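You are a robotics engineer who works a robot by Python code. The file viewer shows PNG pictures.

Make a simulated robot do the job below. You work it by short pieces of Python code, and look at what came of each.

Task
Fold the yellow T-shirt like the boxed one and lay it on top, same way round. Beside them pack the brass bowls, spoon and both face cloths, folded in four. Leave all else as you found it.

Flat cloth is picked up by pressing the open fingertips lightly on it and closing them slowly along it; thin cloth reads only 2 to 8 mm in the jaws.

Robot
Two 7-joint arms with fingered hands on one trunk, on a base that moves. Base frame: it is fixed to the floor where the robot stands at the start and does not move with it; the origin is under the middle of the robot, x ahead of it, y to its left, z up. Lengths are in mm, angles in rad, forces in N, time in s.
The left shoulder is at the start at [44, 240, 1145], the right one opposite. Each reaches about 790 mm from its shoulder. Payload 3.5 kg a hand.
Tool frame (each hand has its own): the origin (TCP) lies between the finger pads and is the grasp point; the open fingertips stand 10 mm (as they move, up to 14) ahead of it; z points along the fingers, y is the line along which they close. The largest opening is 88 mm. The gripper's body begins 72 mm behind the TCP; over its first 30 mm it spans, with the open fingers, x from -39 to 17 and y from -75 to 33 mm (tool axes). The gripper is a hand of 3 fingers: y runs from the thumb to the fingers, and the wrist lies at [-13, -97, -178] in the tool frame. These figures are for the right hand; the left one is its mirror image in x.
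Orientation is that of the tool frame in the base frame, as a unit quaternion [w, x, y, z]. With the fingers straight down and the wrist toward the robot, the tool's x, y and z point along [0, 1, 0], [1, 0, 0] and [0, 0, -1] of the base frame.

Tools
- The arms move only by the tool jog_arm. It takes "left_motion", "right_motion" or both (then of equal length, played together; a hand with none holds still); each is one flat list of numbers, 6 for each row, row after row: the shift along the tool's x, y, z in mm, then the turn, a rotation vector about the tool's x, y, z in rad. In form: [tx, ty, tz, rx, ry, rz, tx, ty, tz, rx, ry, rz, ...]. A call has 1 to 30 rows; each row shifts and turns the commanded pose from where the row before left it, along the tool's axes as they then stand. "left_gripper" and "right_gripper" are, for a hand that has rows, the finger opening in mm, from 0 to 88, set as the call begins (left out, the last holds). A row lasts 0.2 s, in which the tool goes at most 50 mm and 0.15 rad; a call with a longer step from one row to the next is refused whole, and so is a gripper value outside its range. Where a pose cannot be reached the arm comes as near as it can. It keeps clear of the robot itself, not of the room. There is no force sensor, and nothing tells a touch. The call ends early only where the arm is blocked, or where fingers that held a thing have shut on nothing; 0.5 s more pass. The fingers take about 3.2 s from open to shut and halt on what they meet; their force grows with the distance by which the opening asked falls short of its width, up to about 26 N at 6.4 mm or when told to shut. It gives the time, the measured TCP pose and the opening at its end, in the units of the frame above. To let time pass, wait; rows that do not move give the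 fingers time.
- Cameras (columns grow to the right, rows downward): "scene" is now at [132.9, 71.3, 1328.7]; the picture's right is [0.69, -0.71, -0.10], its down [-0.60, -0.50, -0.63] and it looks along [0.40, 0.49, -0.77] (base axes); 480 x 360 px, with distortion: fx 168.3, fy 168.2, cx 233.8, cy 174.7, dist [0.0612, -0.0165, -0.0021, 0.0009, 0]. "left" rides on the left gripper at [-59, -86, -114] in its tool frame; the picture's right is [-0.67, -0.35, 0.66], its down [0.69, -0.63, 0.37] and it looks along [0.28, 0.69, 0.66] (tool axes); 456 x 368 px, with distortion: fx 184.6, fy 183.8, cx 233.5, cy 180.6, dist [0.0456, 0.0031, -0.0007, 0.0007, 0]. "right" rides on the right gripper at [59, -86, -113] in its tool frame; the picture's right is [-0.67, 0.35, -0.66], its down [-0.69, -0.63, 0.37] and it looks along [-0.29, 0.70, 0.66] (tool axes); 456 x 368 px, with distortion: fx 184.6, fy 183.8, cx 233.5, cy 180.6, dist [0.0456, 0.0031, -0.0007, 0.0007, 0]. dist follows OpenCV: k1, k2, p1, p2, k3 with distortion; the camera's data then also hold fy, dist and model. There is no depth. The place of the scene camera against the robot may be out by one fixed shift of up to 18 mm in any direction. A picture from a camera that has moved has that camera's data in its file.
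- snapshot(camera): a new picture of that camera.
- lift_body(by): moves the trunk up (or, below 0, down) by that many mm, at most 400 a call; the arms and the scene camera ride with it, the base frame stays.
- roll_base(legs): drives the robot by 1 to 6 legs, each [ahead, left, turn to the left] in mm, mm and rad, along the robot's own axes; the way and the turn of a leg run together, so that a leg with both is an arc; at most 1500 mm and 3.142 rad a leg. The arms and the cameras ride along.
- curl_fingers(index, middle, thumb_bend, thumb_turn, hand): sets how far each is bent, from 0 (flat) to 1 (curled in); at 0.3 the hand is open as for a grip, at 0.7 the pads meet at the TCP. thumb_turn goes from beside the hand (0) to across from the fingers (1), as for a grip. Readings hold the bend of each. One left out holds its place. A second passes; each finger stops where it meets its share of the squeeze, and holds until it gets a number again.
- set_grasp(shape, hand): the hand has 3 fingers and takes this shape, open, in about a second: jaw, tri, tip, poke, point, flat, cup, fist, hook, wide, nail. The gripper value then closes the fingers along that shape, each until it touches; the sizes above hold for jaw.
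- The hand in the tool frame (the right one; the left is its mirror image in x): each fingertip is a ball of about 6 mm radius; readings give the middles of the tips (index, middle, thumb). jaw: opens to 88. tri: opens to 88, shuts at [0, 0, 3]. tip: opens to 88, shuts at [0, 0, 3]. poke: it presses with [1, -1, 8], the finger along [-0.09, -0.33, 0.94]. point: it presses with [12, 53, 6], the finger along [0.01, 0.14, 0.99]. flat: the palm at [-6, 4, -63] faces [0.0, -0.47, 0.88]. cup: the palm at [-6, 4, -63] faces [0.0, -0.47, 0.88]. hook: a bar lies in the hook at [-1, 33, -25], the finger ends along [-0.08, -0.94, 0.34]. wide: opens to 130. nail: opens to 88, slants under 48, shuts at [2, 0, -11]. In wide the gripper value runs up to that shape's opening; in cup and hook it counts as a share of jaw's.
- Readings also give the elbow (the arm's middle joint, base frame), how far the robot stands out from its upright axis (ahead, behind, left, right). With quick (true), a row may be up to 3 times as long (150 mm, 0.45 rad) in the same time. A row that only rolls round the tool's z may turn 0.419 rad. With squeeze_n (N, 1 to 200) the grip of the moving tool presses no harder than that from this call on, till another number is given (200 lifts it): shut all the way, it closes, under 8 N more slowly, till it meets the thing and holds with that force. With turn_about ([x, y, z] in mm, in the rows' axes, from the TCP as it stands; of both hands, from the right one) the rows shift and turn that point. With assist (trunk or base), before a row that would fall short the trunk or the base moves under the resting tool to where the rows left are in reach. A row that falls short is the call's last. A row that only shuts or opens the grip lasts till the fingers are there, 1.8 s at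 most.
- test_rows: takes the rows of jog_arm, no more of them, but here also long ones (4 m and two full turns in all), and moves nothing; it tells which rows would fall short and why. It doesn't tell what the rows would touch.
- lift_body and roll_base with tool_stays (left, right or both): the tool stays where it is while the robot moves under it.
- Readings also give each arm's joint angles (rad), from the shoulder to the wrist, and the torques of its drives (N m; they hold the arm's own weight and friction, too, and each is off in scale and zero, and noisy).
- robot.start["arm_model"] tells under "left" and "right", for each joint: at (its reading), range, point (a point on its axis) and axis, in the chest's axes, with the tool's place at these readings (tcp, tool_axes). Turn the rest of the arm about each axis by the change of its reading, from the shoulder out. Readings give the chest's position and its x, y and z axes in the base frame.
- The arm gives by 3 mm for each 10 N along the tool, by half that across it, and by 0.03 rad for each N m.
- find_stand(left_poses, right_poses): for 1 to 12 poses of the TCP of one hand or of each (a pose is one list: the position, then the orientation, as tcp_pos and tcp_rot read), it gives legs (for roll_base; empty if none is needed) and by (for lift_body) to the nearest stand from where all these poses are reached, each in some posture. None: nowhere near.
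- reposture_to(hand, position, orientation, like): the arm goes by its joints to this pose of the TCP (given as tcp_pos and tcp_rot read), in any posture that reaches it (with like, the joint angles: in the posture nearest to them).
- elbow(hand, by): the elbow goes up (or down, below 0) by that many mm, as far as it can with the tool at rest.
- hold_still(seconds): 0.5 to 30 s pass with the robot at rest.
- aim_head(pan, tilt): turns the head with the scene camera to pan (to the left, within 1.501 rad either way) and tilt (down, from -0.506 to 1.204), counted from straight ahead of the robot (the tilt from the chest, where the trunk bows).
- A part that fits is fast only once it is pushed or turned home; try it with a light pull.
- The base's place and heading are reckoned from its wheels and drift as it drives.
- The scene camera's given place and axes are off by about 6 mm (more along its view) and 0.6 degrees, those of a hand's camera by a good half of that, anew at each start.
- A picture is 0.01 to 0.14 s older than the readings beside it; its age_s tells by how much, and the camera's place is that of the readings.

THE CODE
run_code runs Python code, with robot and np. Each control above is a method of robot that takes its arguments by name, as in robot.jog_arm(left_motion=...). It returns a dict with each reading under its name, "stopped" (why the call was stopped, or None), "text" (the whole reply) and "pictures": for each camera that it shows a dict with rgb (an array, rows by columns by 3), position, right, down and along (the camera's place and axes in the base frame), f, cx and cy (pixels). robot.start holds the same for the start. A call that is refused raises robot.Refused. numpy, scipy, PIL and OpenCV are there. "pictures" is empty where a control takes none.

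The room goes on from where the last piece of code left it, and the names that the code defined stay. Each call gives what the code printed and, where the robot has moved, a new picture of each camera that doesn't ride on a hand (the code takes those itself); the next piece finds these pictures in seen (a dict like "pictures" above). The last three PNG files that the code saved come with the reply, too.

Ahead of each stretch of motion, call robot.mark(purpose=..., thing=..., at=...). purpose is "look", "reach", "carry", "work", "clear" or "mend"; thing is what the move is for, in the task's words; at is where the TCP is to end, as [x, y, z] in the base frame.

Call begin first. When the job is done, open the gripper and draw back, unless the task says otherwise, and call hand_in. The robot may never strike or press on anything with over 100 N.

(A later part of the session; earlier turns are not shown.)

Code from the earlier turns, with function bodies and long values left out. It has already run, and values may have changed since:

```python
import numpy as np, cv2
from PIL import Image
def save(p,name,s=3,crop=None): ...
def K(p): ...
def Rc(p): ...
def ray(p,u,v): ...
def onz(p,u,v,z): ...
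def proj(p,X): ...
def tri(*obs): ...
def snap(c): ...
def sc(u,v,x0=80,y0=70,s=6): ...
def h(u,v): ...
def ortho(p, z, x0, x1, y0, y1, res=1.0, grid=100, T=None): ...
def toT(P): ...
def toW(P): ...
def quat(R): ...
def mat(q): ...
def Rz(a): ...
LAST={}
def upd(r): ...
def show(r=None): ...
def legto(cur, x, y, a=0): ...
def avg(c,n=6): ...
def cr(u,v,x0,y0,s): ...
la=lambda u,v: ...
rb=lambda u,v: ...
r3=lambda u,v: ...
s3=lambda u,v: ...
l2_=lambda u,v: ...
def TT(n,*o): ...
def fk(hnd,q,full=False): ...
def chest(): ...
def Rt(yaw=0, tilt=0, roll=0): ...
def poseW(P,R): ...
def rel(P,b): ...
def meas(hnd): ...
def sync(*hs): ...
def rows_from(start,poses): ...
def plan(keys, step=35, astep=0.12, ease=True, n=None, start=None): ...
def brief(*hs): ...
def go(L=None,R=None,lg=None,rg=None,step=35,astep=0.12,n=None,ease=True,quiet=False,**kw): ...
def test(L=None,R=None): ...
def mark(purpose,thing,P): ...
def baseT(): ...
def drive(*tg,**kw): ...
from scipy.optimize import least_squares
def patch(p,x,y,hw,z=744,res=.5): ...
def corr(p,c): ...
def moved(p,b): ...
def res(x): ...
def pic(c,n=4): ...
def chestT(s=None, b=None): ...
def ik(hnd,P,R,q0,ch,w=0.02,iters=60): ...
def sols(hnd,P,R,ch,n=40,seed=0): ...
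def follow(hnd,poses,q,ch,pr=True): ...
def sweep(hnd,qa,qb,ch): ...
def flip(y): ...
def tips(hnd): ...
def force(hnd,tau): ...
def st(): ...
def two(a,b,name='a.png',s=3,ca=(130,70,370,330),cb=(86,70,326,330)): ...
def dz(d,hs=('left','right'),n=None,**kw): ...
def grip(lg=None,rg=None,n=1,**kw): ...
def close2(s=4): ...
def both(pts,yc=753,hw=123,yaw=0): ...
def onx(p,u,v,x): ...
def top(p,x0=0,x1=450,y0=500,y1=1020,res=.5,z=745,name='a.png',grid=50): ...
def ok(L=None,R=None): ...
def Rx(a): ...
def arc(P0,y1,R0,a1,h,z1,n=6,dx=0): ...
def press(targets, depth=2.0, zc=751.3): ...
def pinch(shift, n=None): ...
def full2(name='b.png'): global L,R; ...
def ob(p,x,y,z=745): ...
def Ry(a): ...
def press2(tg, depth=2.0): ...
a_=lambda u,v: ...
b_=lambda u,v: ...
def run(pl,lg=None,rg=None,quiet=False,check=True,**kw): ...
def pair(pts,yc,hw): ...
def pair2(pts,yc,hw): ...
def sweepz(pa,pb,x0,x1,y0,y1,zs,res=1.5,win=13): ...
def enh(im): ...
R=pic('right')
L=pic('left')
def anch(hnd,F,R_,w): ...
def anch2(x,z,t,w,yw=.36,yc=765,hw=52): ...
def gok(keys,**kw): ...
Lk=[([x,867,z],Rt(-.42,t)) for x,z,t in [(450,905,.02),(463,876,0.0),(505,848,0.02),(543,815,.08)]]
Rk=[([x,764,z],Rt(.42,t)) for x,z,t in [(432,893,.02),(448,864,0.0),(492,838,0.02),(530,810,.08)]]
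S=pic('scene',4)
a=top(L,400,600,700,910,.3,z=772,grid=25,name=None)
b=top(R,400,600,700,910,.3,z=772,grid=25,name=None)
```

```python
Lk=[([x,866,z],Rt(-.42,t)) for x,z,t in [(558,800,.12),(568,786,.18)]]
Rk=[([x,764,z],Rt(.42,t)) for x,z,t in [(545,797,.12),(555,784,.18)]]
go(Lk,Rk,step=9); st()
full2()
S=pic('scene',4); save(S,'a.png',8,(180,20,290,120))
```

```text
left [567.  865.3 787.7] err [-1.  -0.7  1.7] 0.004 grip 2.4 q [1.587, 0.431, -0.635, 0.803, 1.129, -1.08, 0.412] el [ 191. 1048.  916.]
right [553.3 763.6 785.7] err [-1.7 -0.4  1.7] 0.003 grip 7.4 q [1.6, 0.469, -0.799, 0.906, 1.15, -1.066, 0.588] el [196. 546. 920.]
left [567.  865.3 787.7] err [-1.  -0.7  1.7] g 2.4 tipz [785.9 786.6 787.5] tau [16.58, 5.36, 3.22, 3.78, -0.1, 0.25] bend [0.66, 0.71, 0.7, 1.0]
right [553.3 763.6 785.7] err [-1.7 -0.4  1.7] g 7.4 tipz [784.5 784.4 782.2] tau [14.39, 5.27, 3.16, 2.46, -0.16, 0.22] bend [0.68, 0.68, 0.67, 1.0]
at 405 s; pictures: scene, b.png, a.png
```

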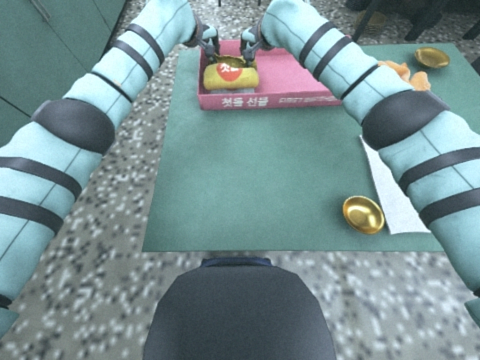

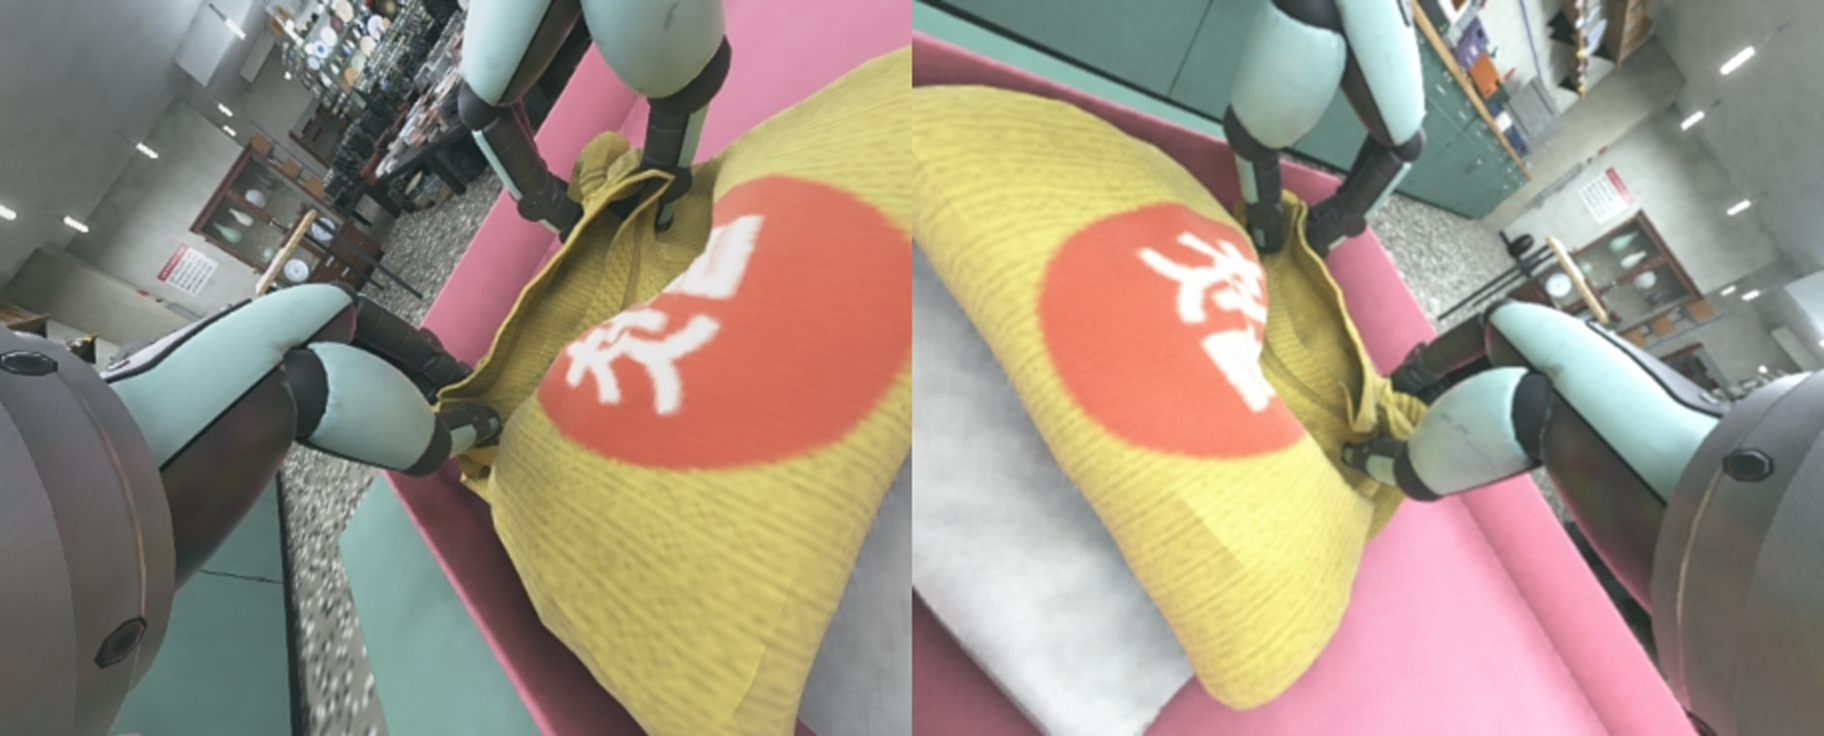

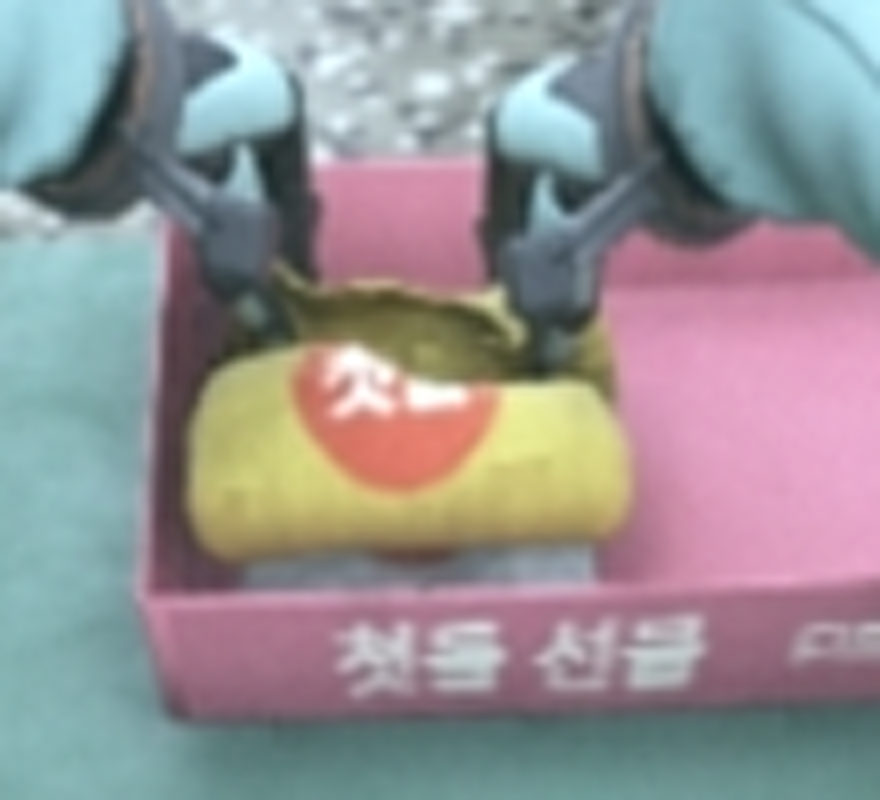

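```python
mark('clear','yellow T-shirt',[600,860,850])
Lk=[([582,859,792],Rt(-.42,.24))];Rk=[([569,770,790],Rt(.42,.24))]
pl=plan({'left':Lk,'right':Rk},n=8,ease=False)
for h_ in pl: pl[h_]+=[pl[h_][-1]]*2
run(pl,40,40,quiet=True); print(LAST['left_grip_width'],LAST['right_grip_width'])
L1=pic('left',2);R1=pic('right',2)
Lk=[([600,857,806],Rt(-.42,.4)),([606,857,830],Rt(-.42,.5)),([585,860,870],Rt(-.42,.45))]
Rk=[([594,768,803],Rt(.42,.4)),([606,764,826],Rt(.42,.5)),([585,750,870],Rt(.42,.45))]
go(Lk,Rk,step=12)
full2()
S=pic('scene',4); save(S,'a.png',8,(180,20,290,120))
two(L1,R1,'c.png',s=2,ca=(0,0,456,368),cb=(0,0,456,368))
```

```text
26.4 19.4
left [584.  860.  870.7] err [-1.  -0.   0.7] 0.006 grip 39.6 q [1.573, 0.504, -0.581, 0.998, 0.997, -0.949, 0.478] el [ 191. 1073.  920.]
right [583.9 749.1 871.3] err [-1.1 -0.9  1.3] 0.008 grip 38.8 q [1.609, 0.564, -0.728, 1.021, 1.023, -0.89, 0.574] el [196. 520. 933.]
at 411 s; pictures: scene, b.png, a.png, c.png
```

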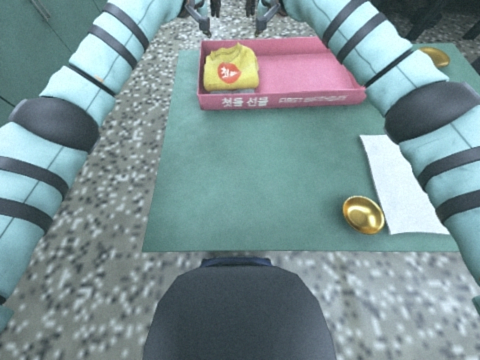

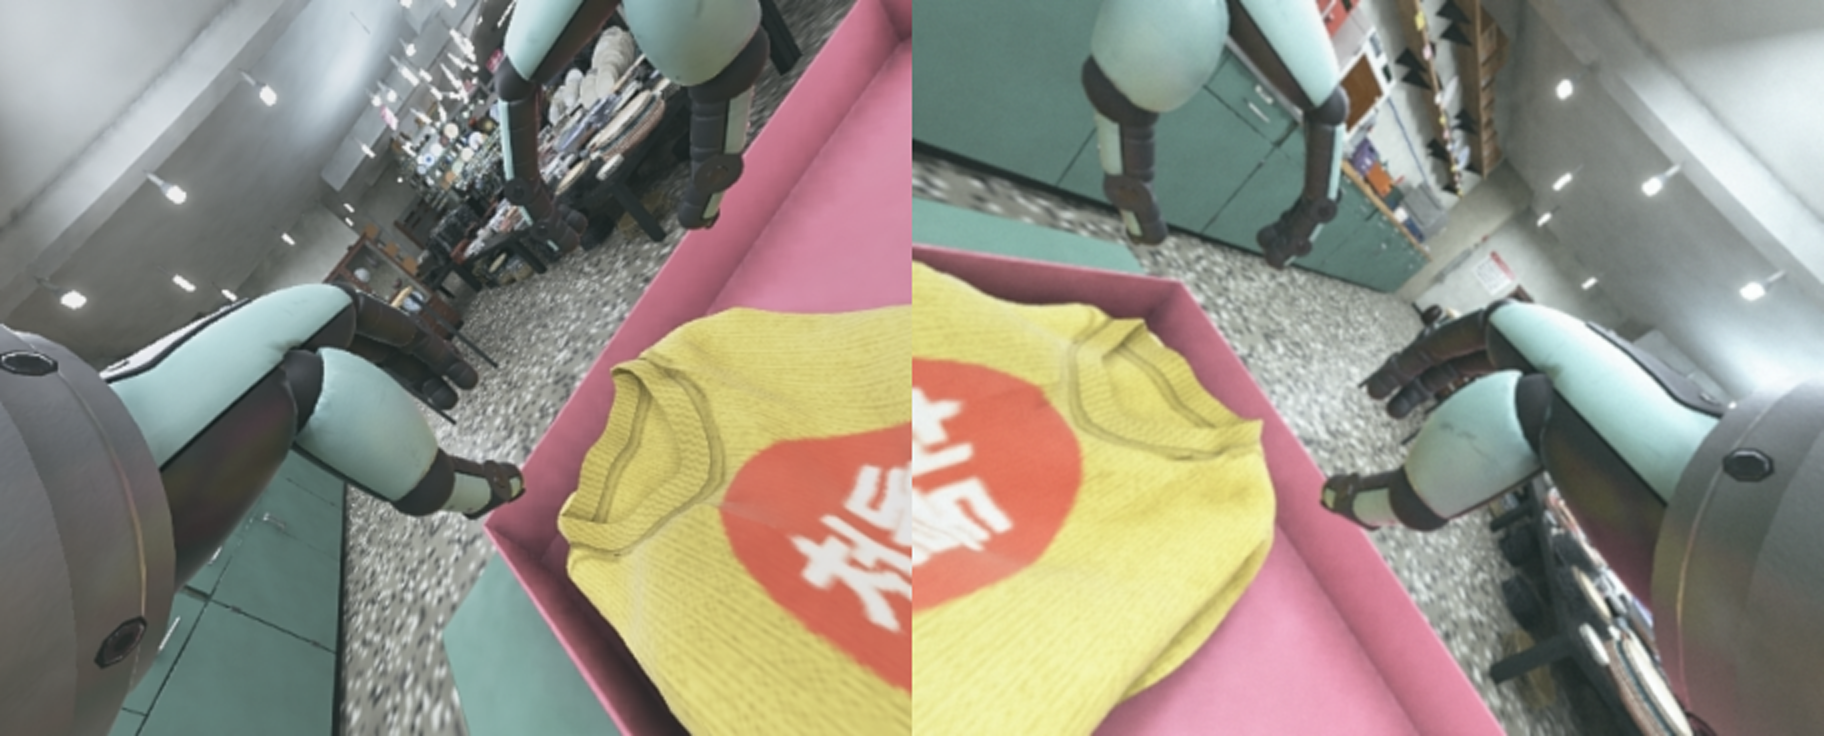

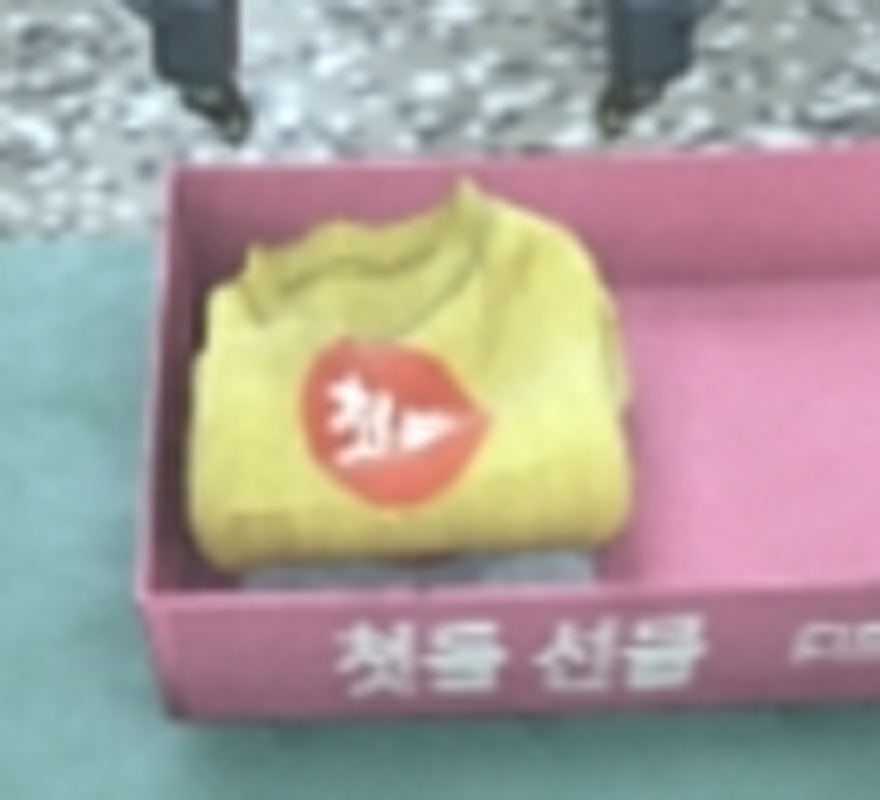

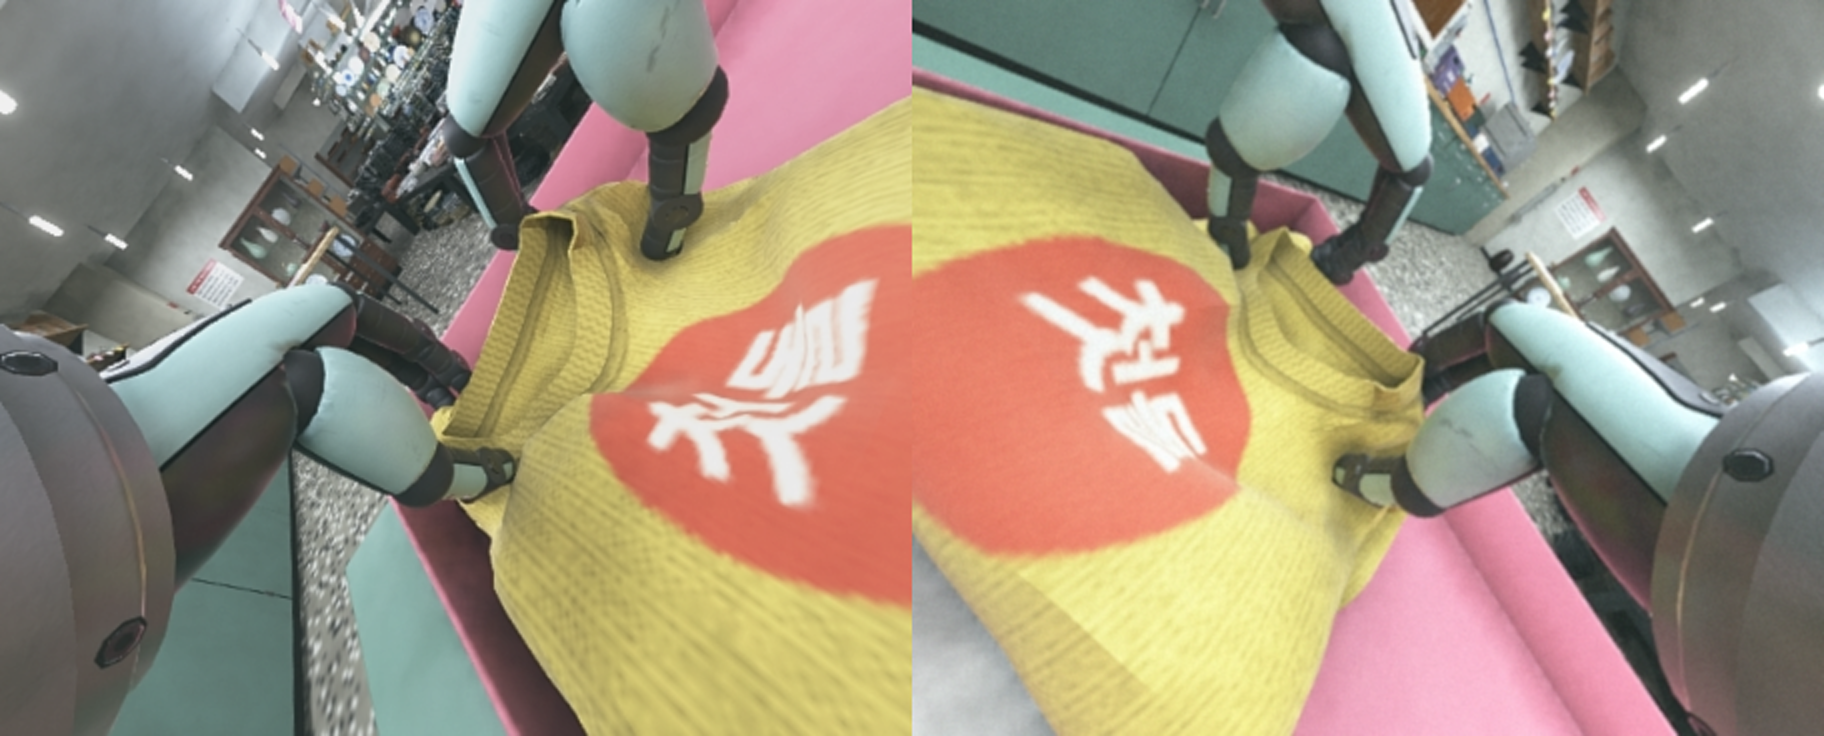

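```python
TT('collarR',(L,306,185),(R,174,211),(S,180+465/8,20+180/8))
TT('collarL',(L,279,260),(R,114,160),(S,180+253/8,20+247/8))
TT('neckfront',(L,359,236),(R,96,213))
TT('printtop',(L,361,253),(R,68,195),(S,180+345/8,20+338/8))
TT('char',(L,393,271),(R,25,198),(S,180+345/8,20+378/8))
TT('char2',(L,436,233),(R,46,269),(S,180+460/8,20+425/8))
a=top(S,400,680,680,920,.4,z=785,grid=25,name=None);b=top(L,400,680,680,920,.4,z=785,grid=25,name=None);c=top(R,400,680,680,920,.4,z=785,grid=25,name=None)
Image.fromarray(np.hstack([a,b,c])).save('a.png')
```

```text
collarR [620.4 785.4 803.1] [0.9, 1.6, 0.9]
collarL [603.8 870.6 789.7] [1.5, 1.8, 1.6]
neckfront [552.5 814.1 788.7] [3.6, 3.6]
printtop [535.8 829.4 799.3] [2.6, 2.8, 1.4]
char [515.2 830.3 799.6] [1.5, 2.6, 1.2]
char2 [519.1 789.2 777.2] [1.2, 1.5, 1.7]
at 411 s; pictures: a.png
```

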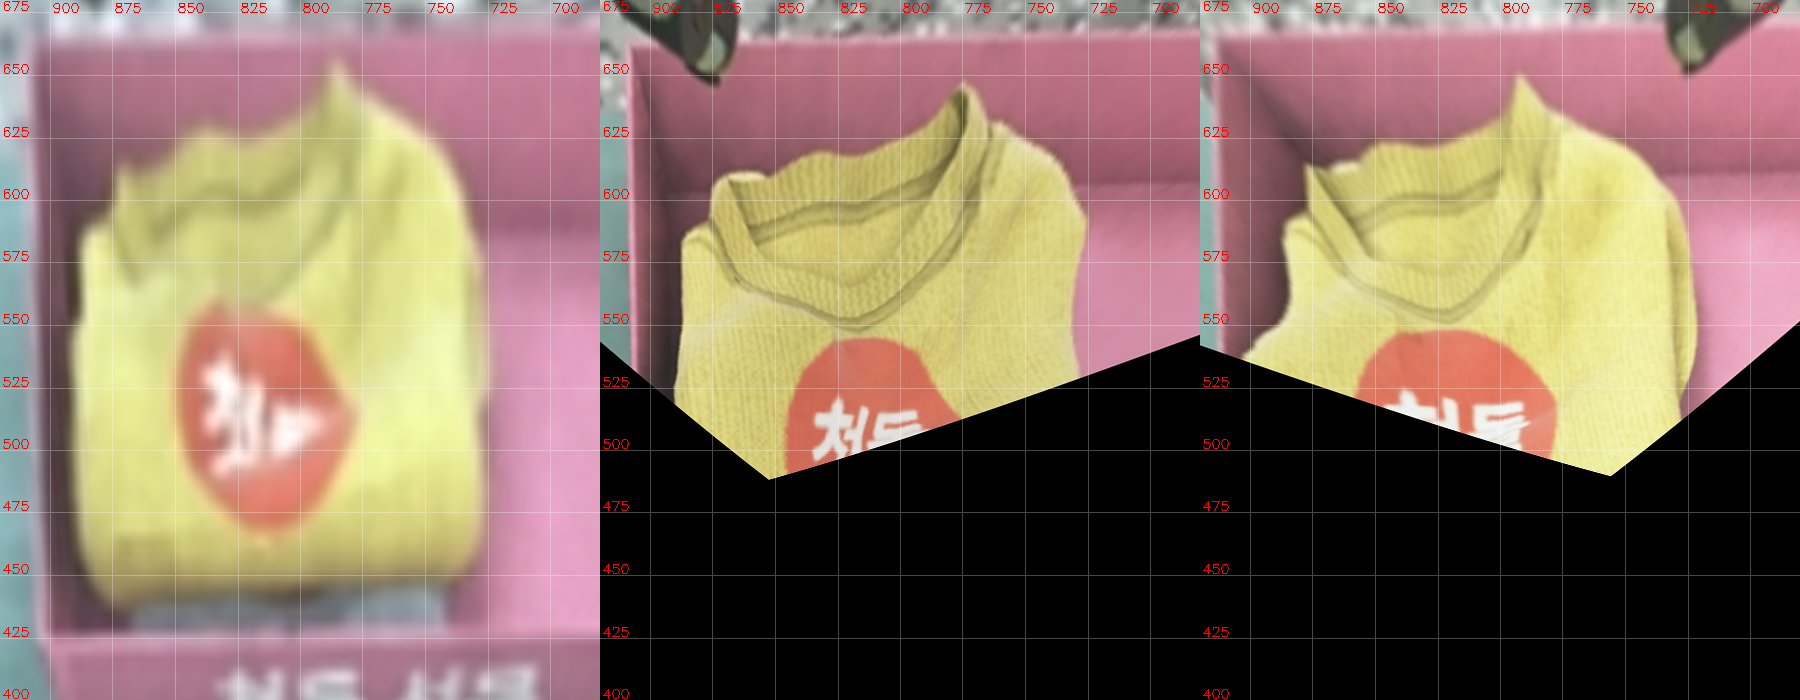

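```python
mark('work','yellow T-shirt',[490,854,770])
Lk=[([525,857,850],Rt(-.75,.15)),([492,855,812],Rt(-.95,0)),([488,855,769],Rt(-.95,0))]
Rk=[([525,756,850],Rt(.75,.15)),([494,760,812],Rt(.95,0)),([490,760,769],Rt(.95,0))]
go(Lk,Rk,lg=34,rg=34,step=16,quiet=True); st()
S1=pic('scene',2)
Lk=[([488,857,815],Rt(-.95,0)),([470,880,880],Rt(-.7,.05))]
Rk=[([490,758,815],Rt(.95,0)),([470,730,880],Rt(.7,.05))]
go(Lk,Rk,step=20,quiet=True)
full2()
S=pic('scene',4); save(np.hstack([S1['rgb'][20:120,180:290],S['rgb'][20:120,180:290]]),'a.png',8)
```

```text
left [486.  853.8 772.3] err [-2.  -1.2  3.3] g 34.4 tipz [769.5 768.7 770.4] tau [14.34, 3.68, 2.37, 2.36, -0.03, -0.16] bend [0.55, 0.55, 0.54, 1.0]
right [487.7 759.9 771.4] err [-2.3 -0.1  2.4] g 34.6 tipz [768.4 768.5 769.6] tau [12.74, 3.95, 2.73, 1.84, -0.01, 0.01] bend [0.55, 0.55, 0.53, 1.0]
at 416 s; pictures: scene, b.png, a.png
```

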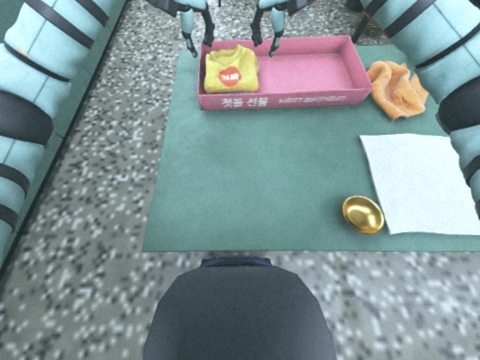

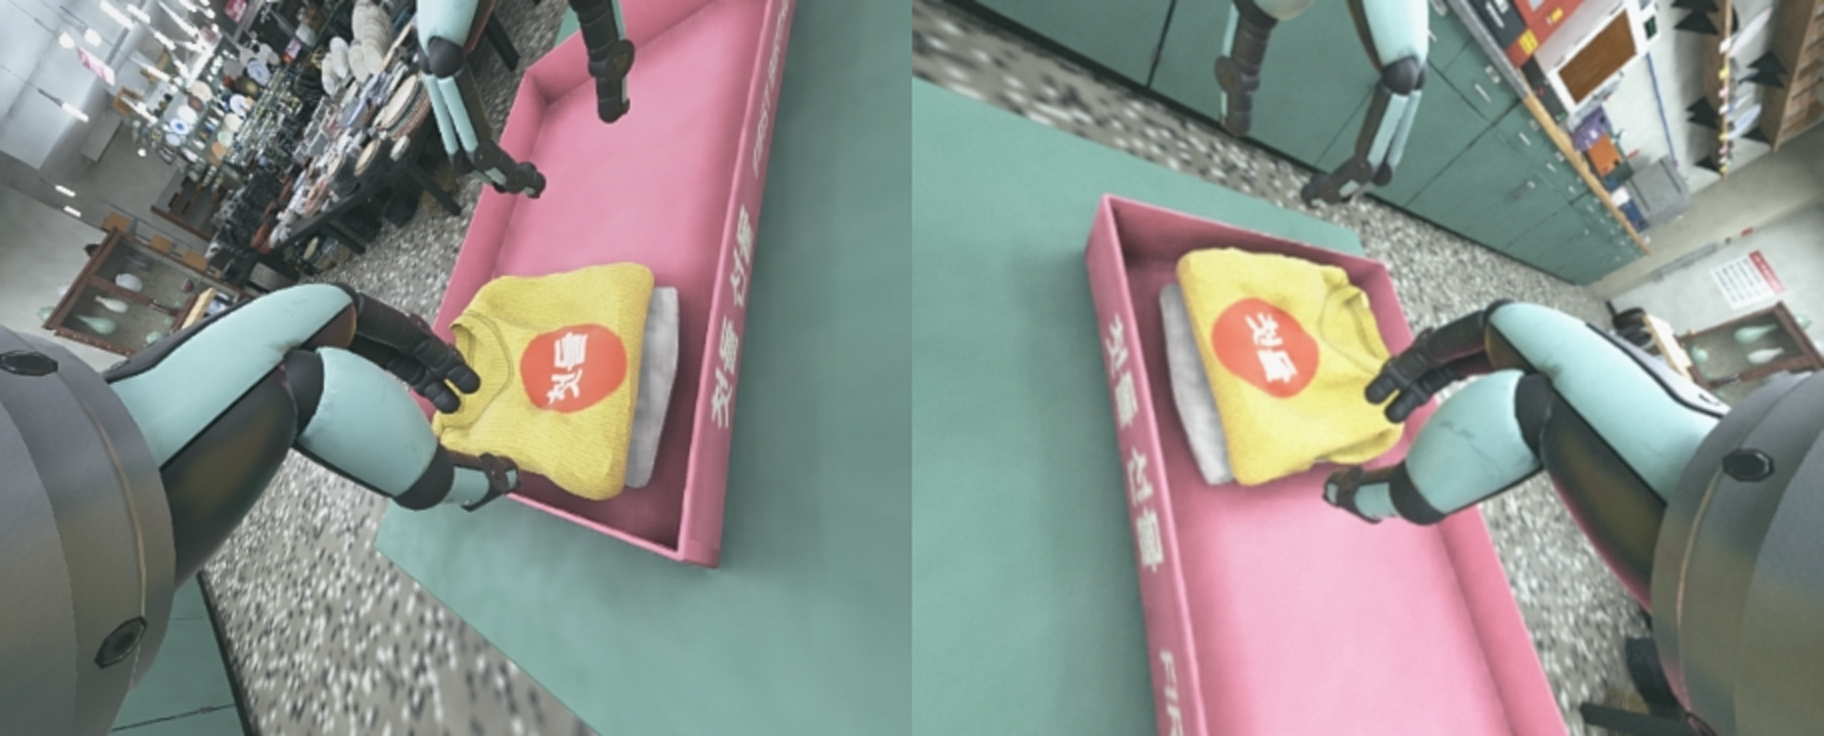

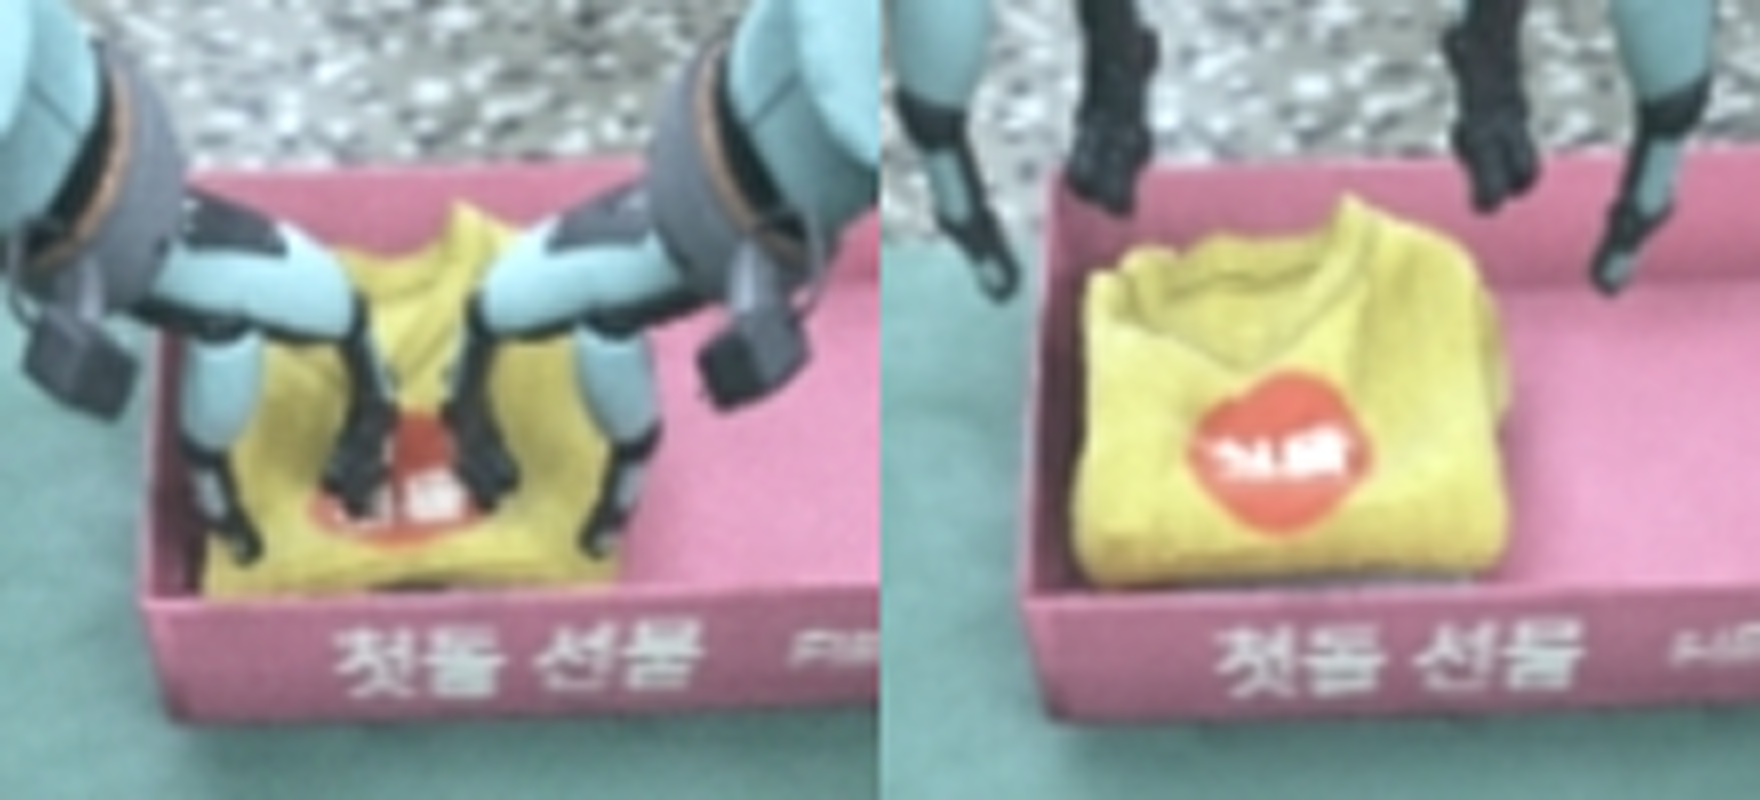

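```python
two(L,R,'b.png',s=6,ca=(205,120,355,270),cb=(110,110,260,260))
a=top(S,400,660,690,920,.4,z=775,grid=25,name=None);b=top(L,400,660,690,920,.4,z=775,grid=25,name=None);c=top(R,400,660,690,920,.4,z=775,grid=25,name=None)
Image.fromarray(np.hstack([a,b,c])).save('a.png')
TT('printbot',(L,313.5,180),(R,150,171),(S,180+(1283-880)/8,20+535/8))
TT('neckfront',(L,256,186),(R,200,162))
TT('collarR',(L,224.5,163),(S,180+(1348-880)/8,20+195/8))
```

```text
printbot [455.1 809.9 787. ] [1.3, 3.8, 3.0]
neckfront [530.3 824.5 796.4] [0.7, 0.7]
collarR [619.5 783.7 798. ] [0.5, 0.5]
at 416 s; pictures: b.png, a.png
```

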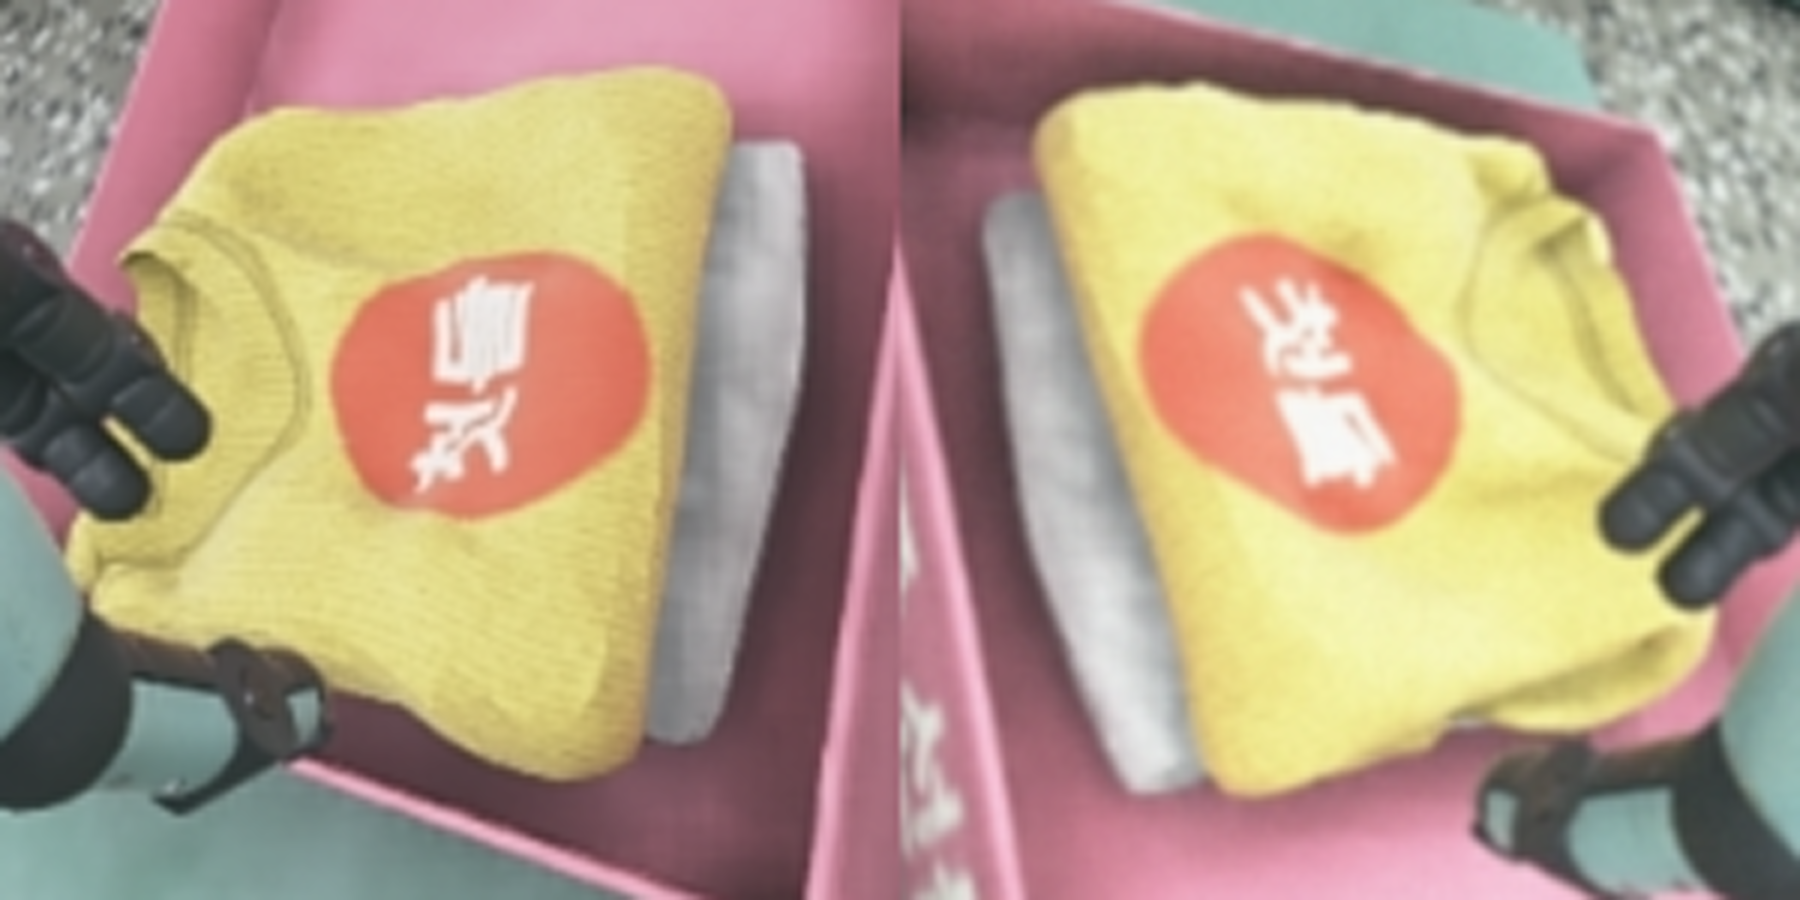

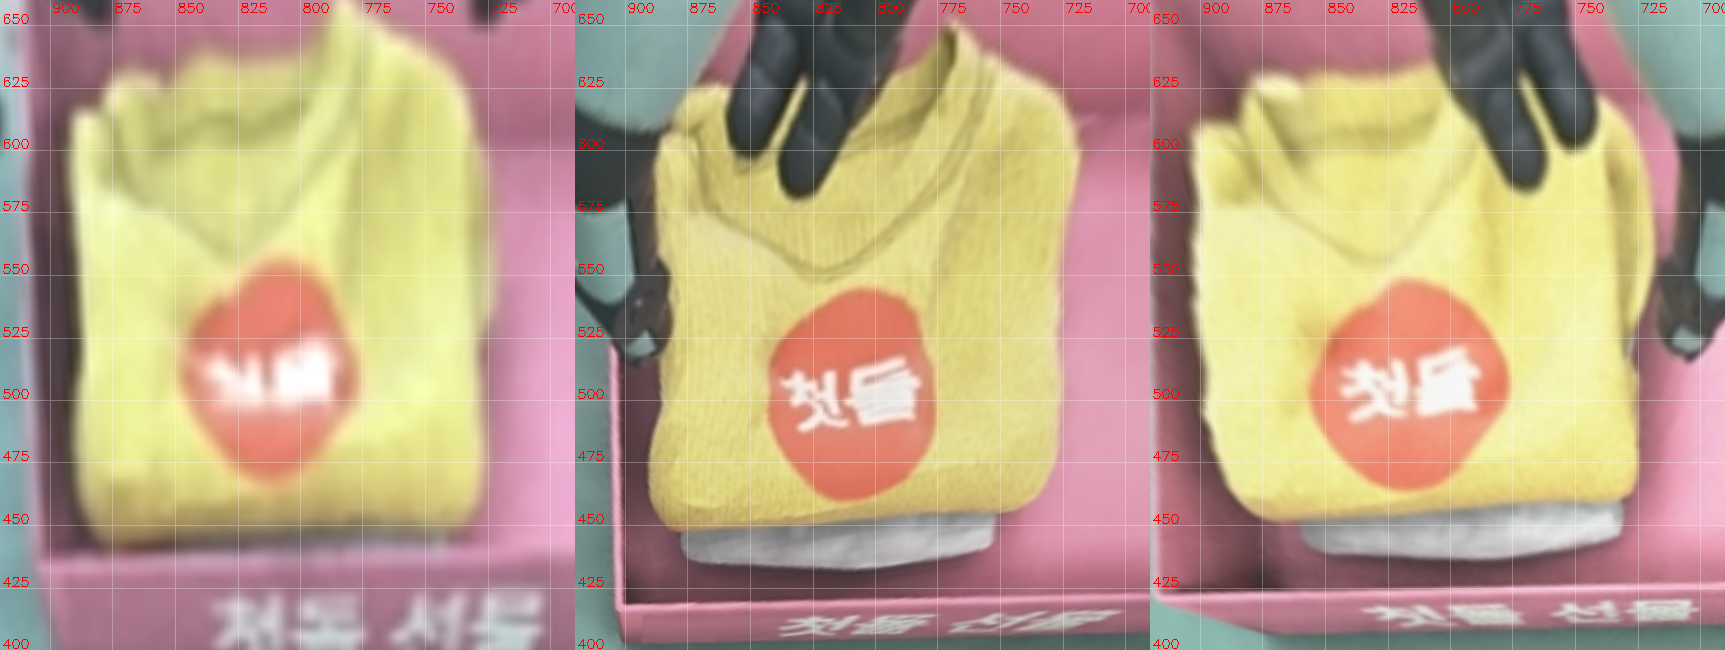

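```python
S=pic('scene',8)
save(S,'a.png',5,(190,20,480,260))
top(S,380,700,380,940,.5,z=792,grid=50,name='b.png')
print(LAST.keys())
```

```text
dict_keys(['stopped', 'clock', 'left_tcp_pos', 'left_tcp_rot', 'left_grip_width', 'left_shape', 'left_bend', 'left_fingertips', 'left_joint angles', 'left_joint torques', 'left_elbow', 'right_tcp_pos', 'right_tcp_rot', 'right_grip_width', 'right_shape', 'right_bend', 'right_fingertips', 'right_joint angles', 'right_joint torques', 'right_elbow', 'trunk travel left (down, up)', 'robot x, y, heading', 'stands out', 'chest position', 'chest axes', 'head pan, tilt', "left joints allow a turn about the tool's z of", "right joints allow a turn about the tool's z of", 'right hand out of reach, approached as far as the arm can', 'left hand out of reach, approached as far as the arm can'])
at 416 s; pictures: a.png, b.png
```

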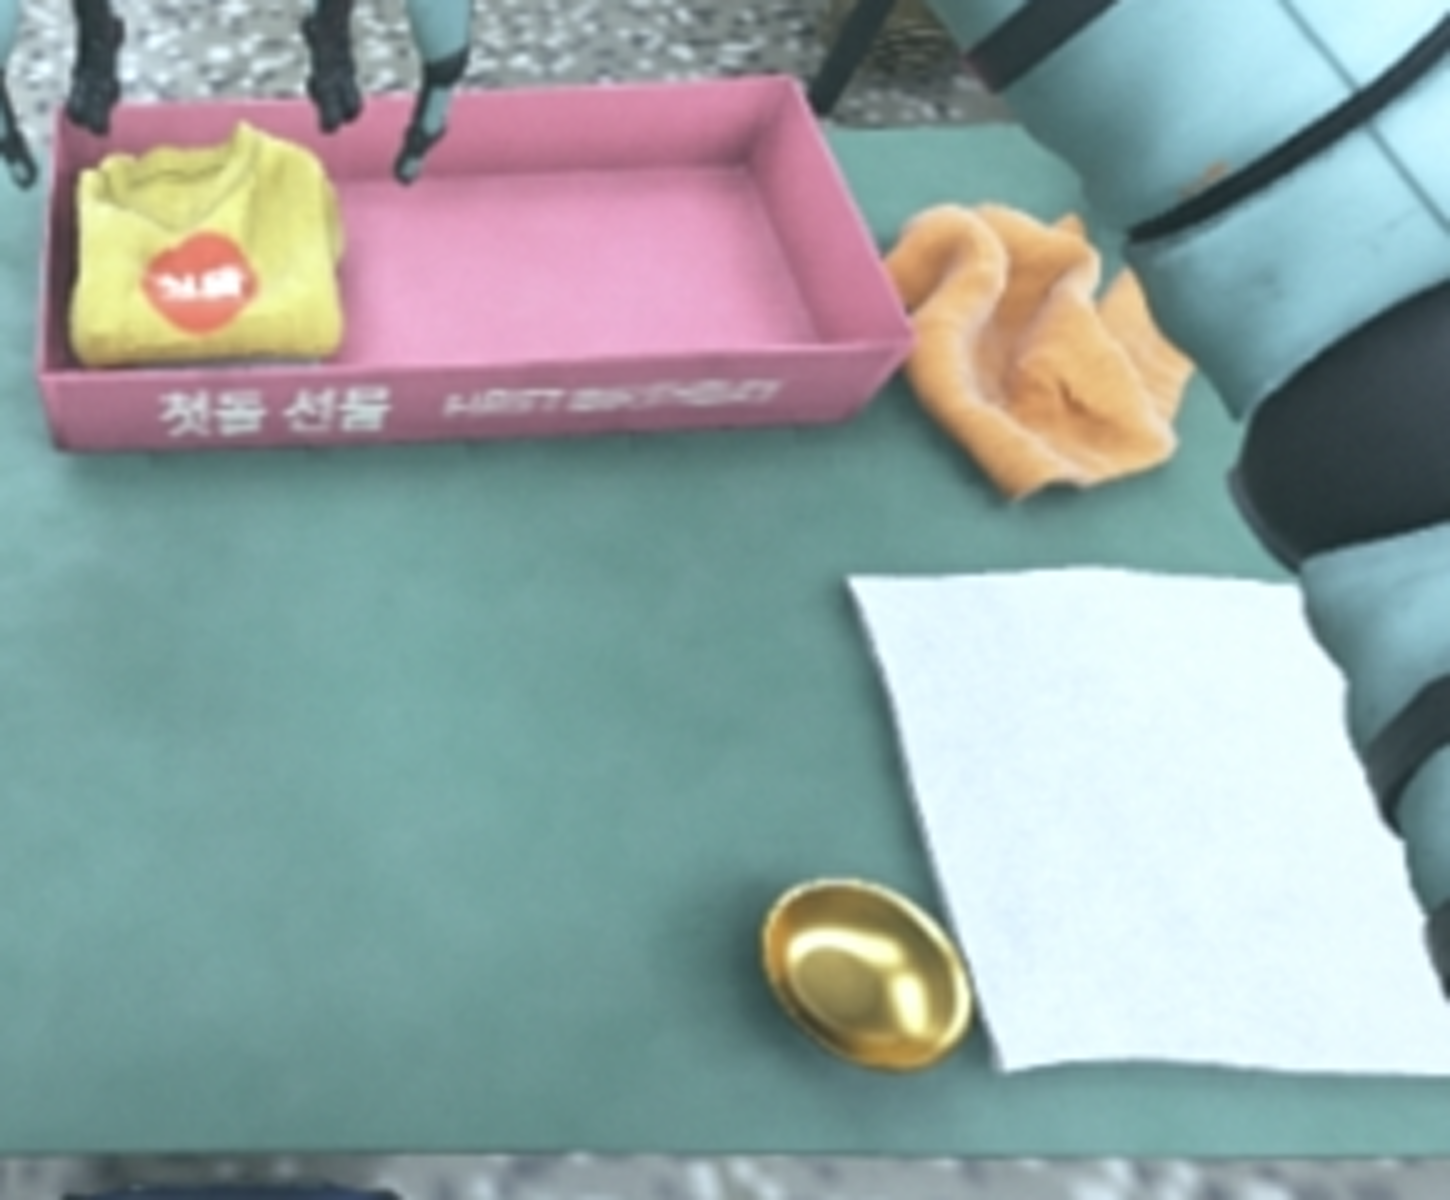

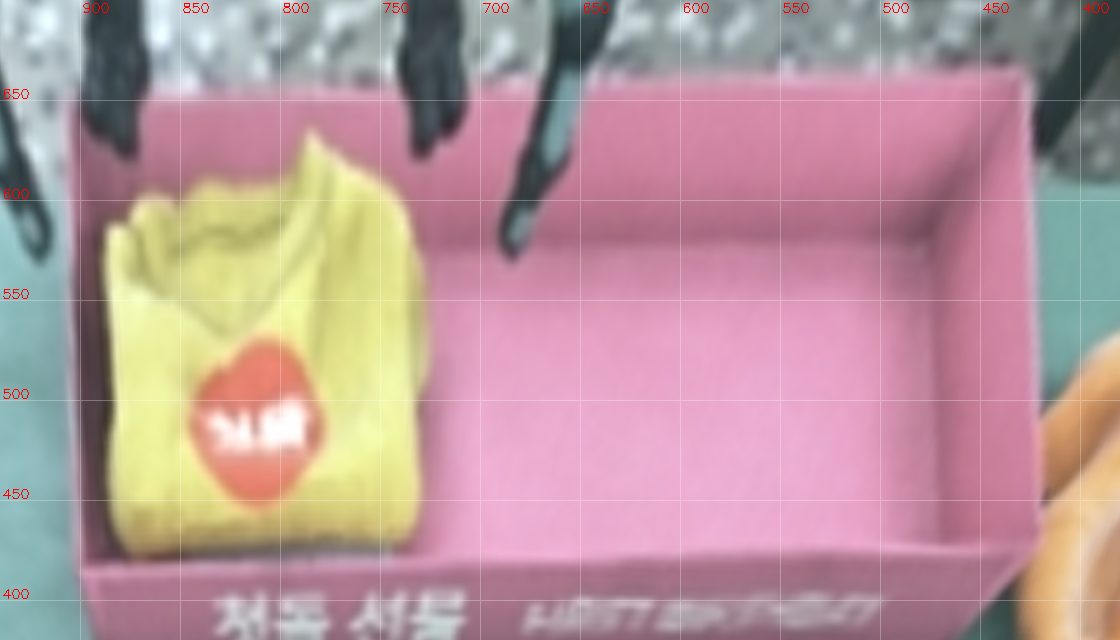

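```python
def rimfit(views,z0=776,c0=None):
    # views: [(pic,[(u,v),...])]; fit a level circle
    def res(x):
        o=[]
        for p_,uvs in views:
            for u,v in uvs:
                P=toT(onz(p_,u,v,x[2])); o.append(np.hypot(P[0]-x[0],P[1]-x[1])-x[3])
        o.append((x[2]-z0)*.02); return o
    P=np.mean([toT(onz(views[0][0],u,v,z0)) for u,v in views[0][1]],0)
    r=least_squares(res,[P[0],P[1],z0,42]); print('rim',r.x.round(1),'rms',np.sqrt(np.mean(r.fun**2)).round(2)); return r.x
Sn=[(190+u/5,20+v/5) for u,v in [(763,940),(790,895),(840,879),(915,905),(960,955),(972,1000),(945,1052),(895,1069),(830,1050),(780,995)]]
S0=S; rimfit([(S0,Sn)])
mark('reach','brass bowl',[97,520,768])
upd(robot.set_grasp(shape='wide',hand='left'))
print(LAST['left_fingertips'],LAST['left_grip_width'])
go([([300,700,890],Rt(-1.0,0)),([97,522,845],Rt(-1.2,0))],[([440,520,900],Rt(.5,.15)),([420,380,900],Rt(.3,.2))],lg=112,step=35)
print(LAST['left_fingertips'],LAST['left_grip_width'])
L=pic('left'); save(L,'b.png',3)
```

```text
rim [ 83.8 551.7 800.4  36.2] rms 0.57
[[-5.7, 68.8, -11.0], [9.0, 67.4, -8.6], [1.0, -68.9, -9.3]] 127.8
left [ 95.8 521.7 845.9] err [-1.2 -0.3  0.9] 0.002 grip 111.2 q [1.915, -0.038, -1.094, 1.621, 1.464, -1.602, 1.293] el [162. 884. 966.]
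right [417.9 379.7 900.4] err [-2.1 -0.3  0.4] 0.004 grip 32.8 q [1.026, 1.52, -0.365, 1.518, 1.895, -1.15, 0.274] el [ 18. 285. 988.]
[[-5.0, 62.3, -5.3], [8.9, 61.6, -3.9], [1.1, -62.3, -5.8]] 111.2
at 421 s; pictures: scene, b.png
```

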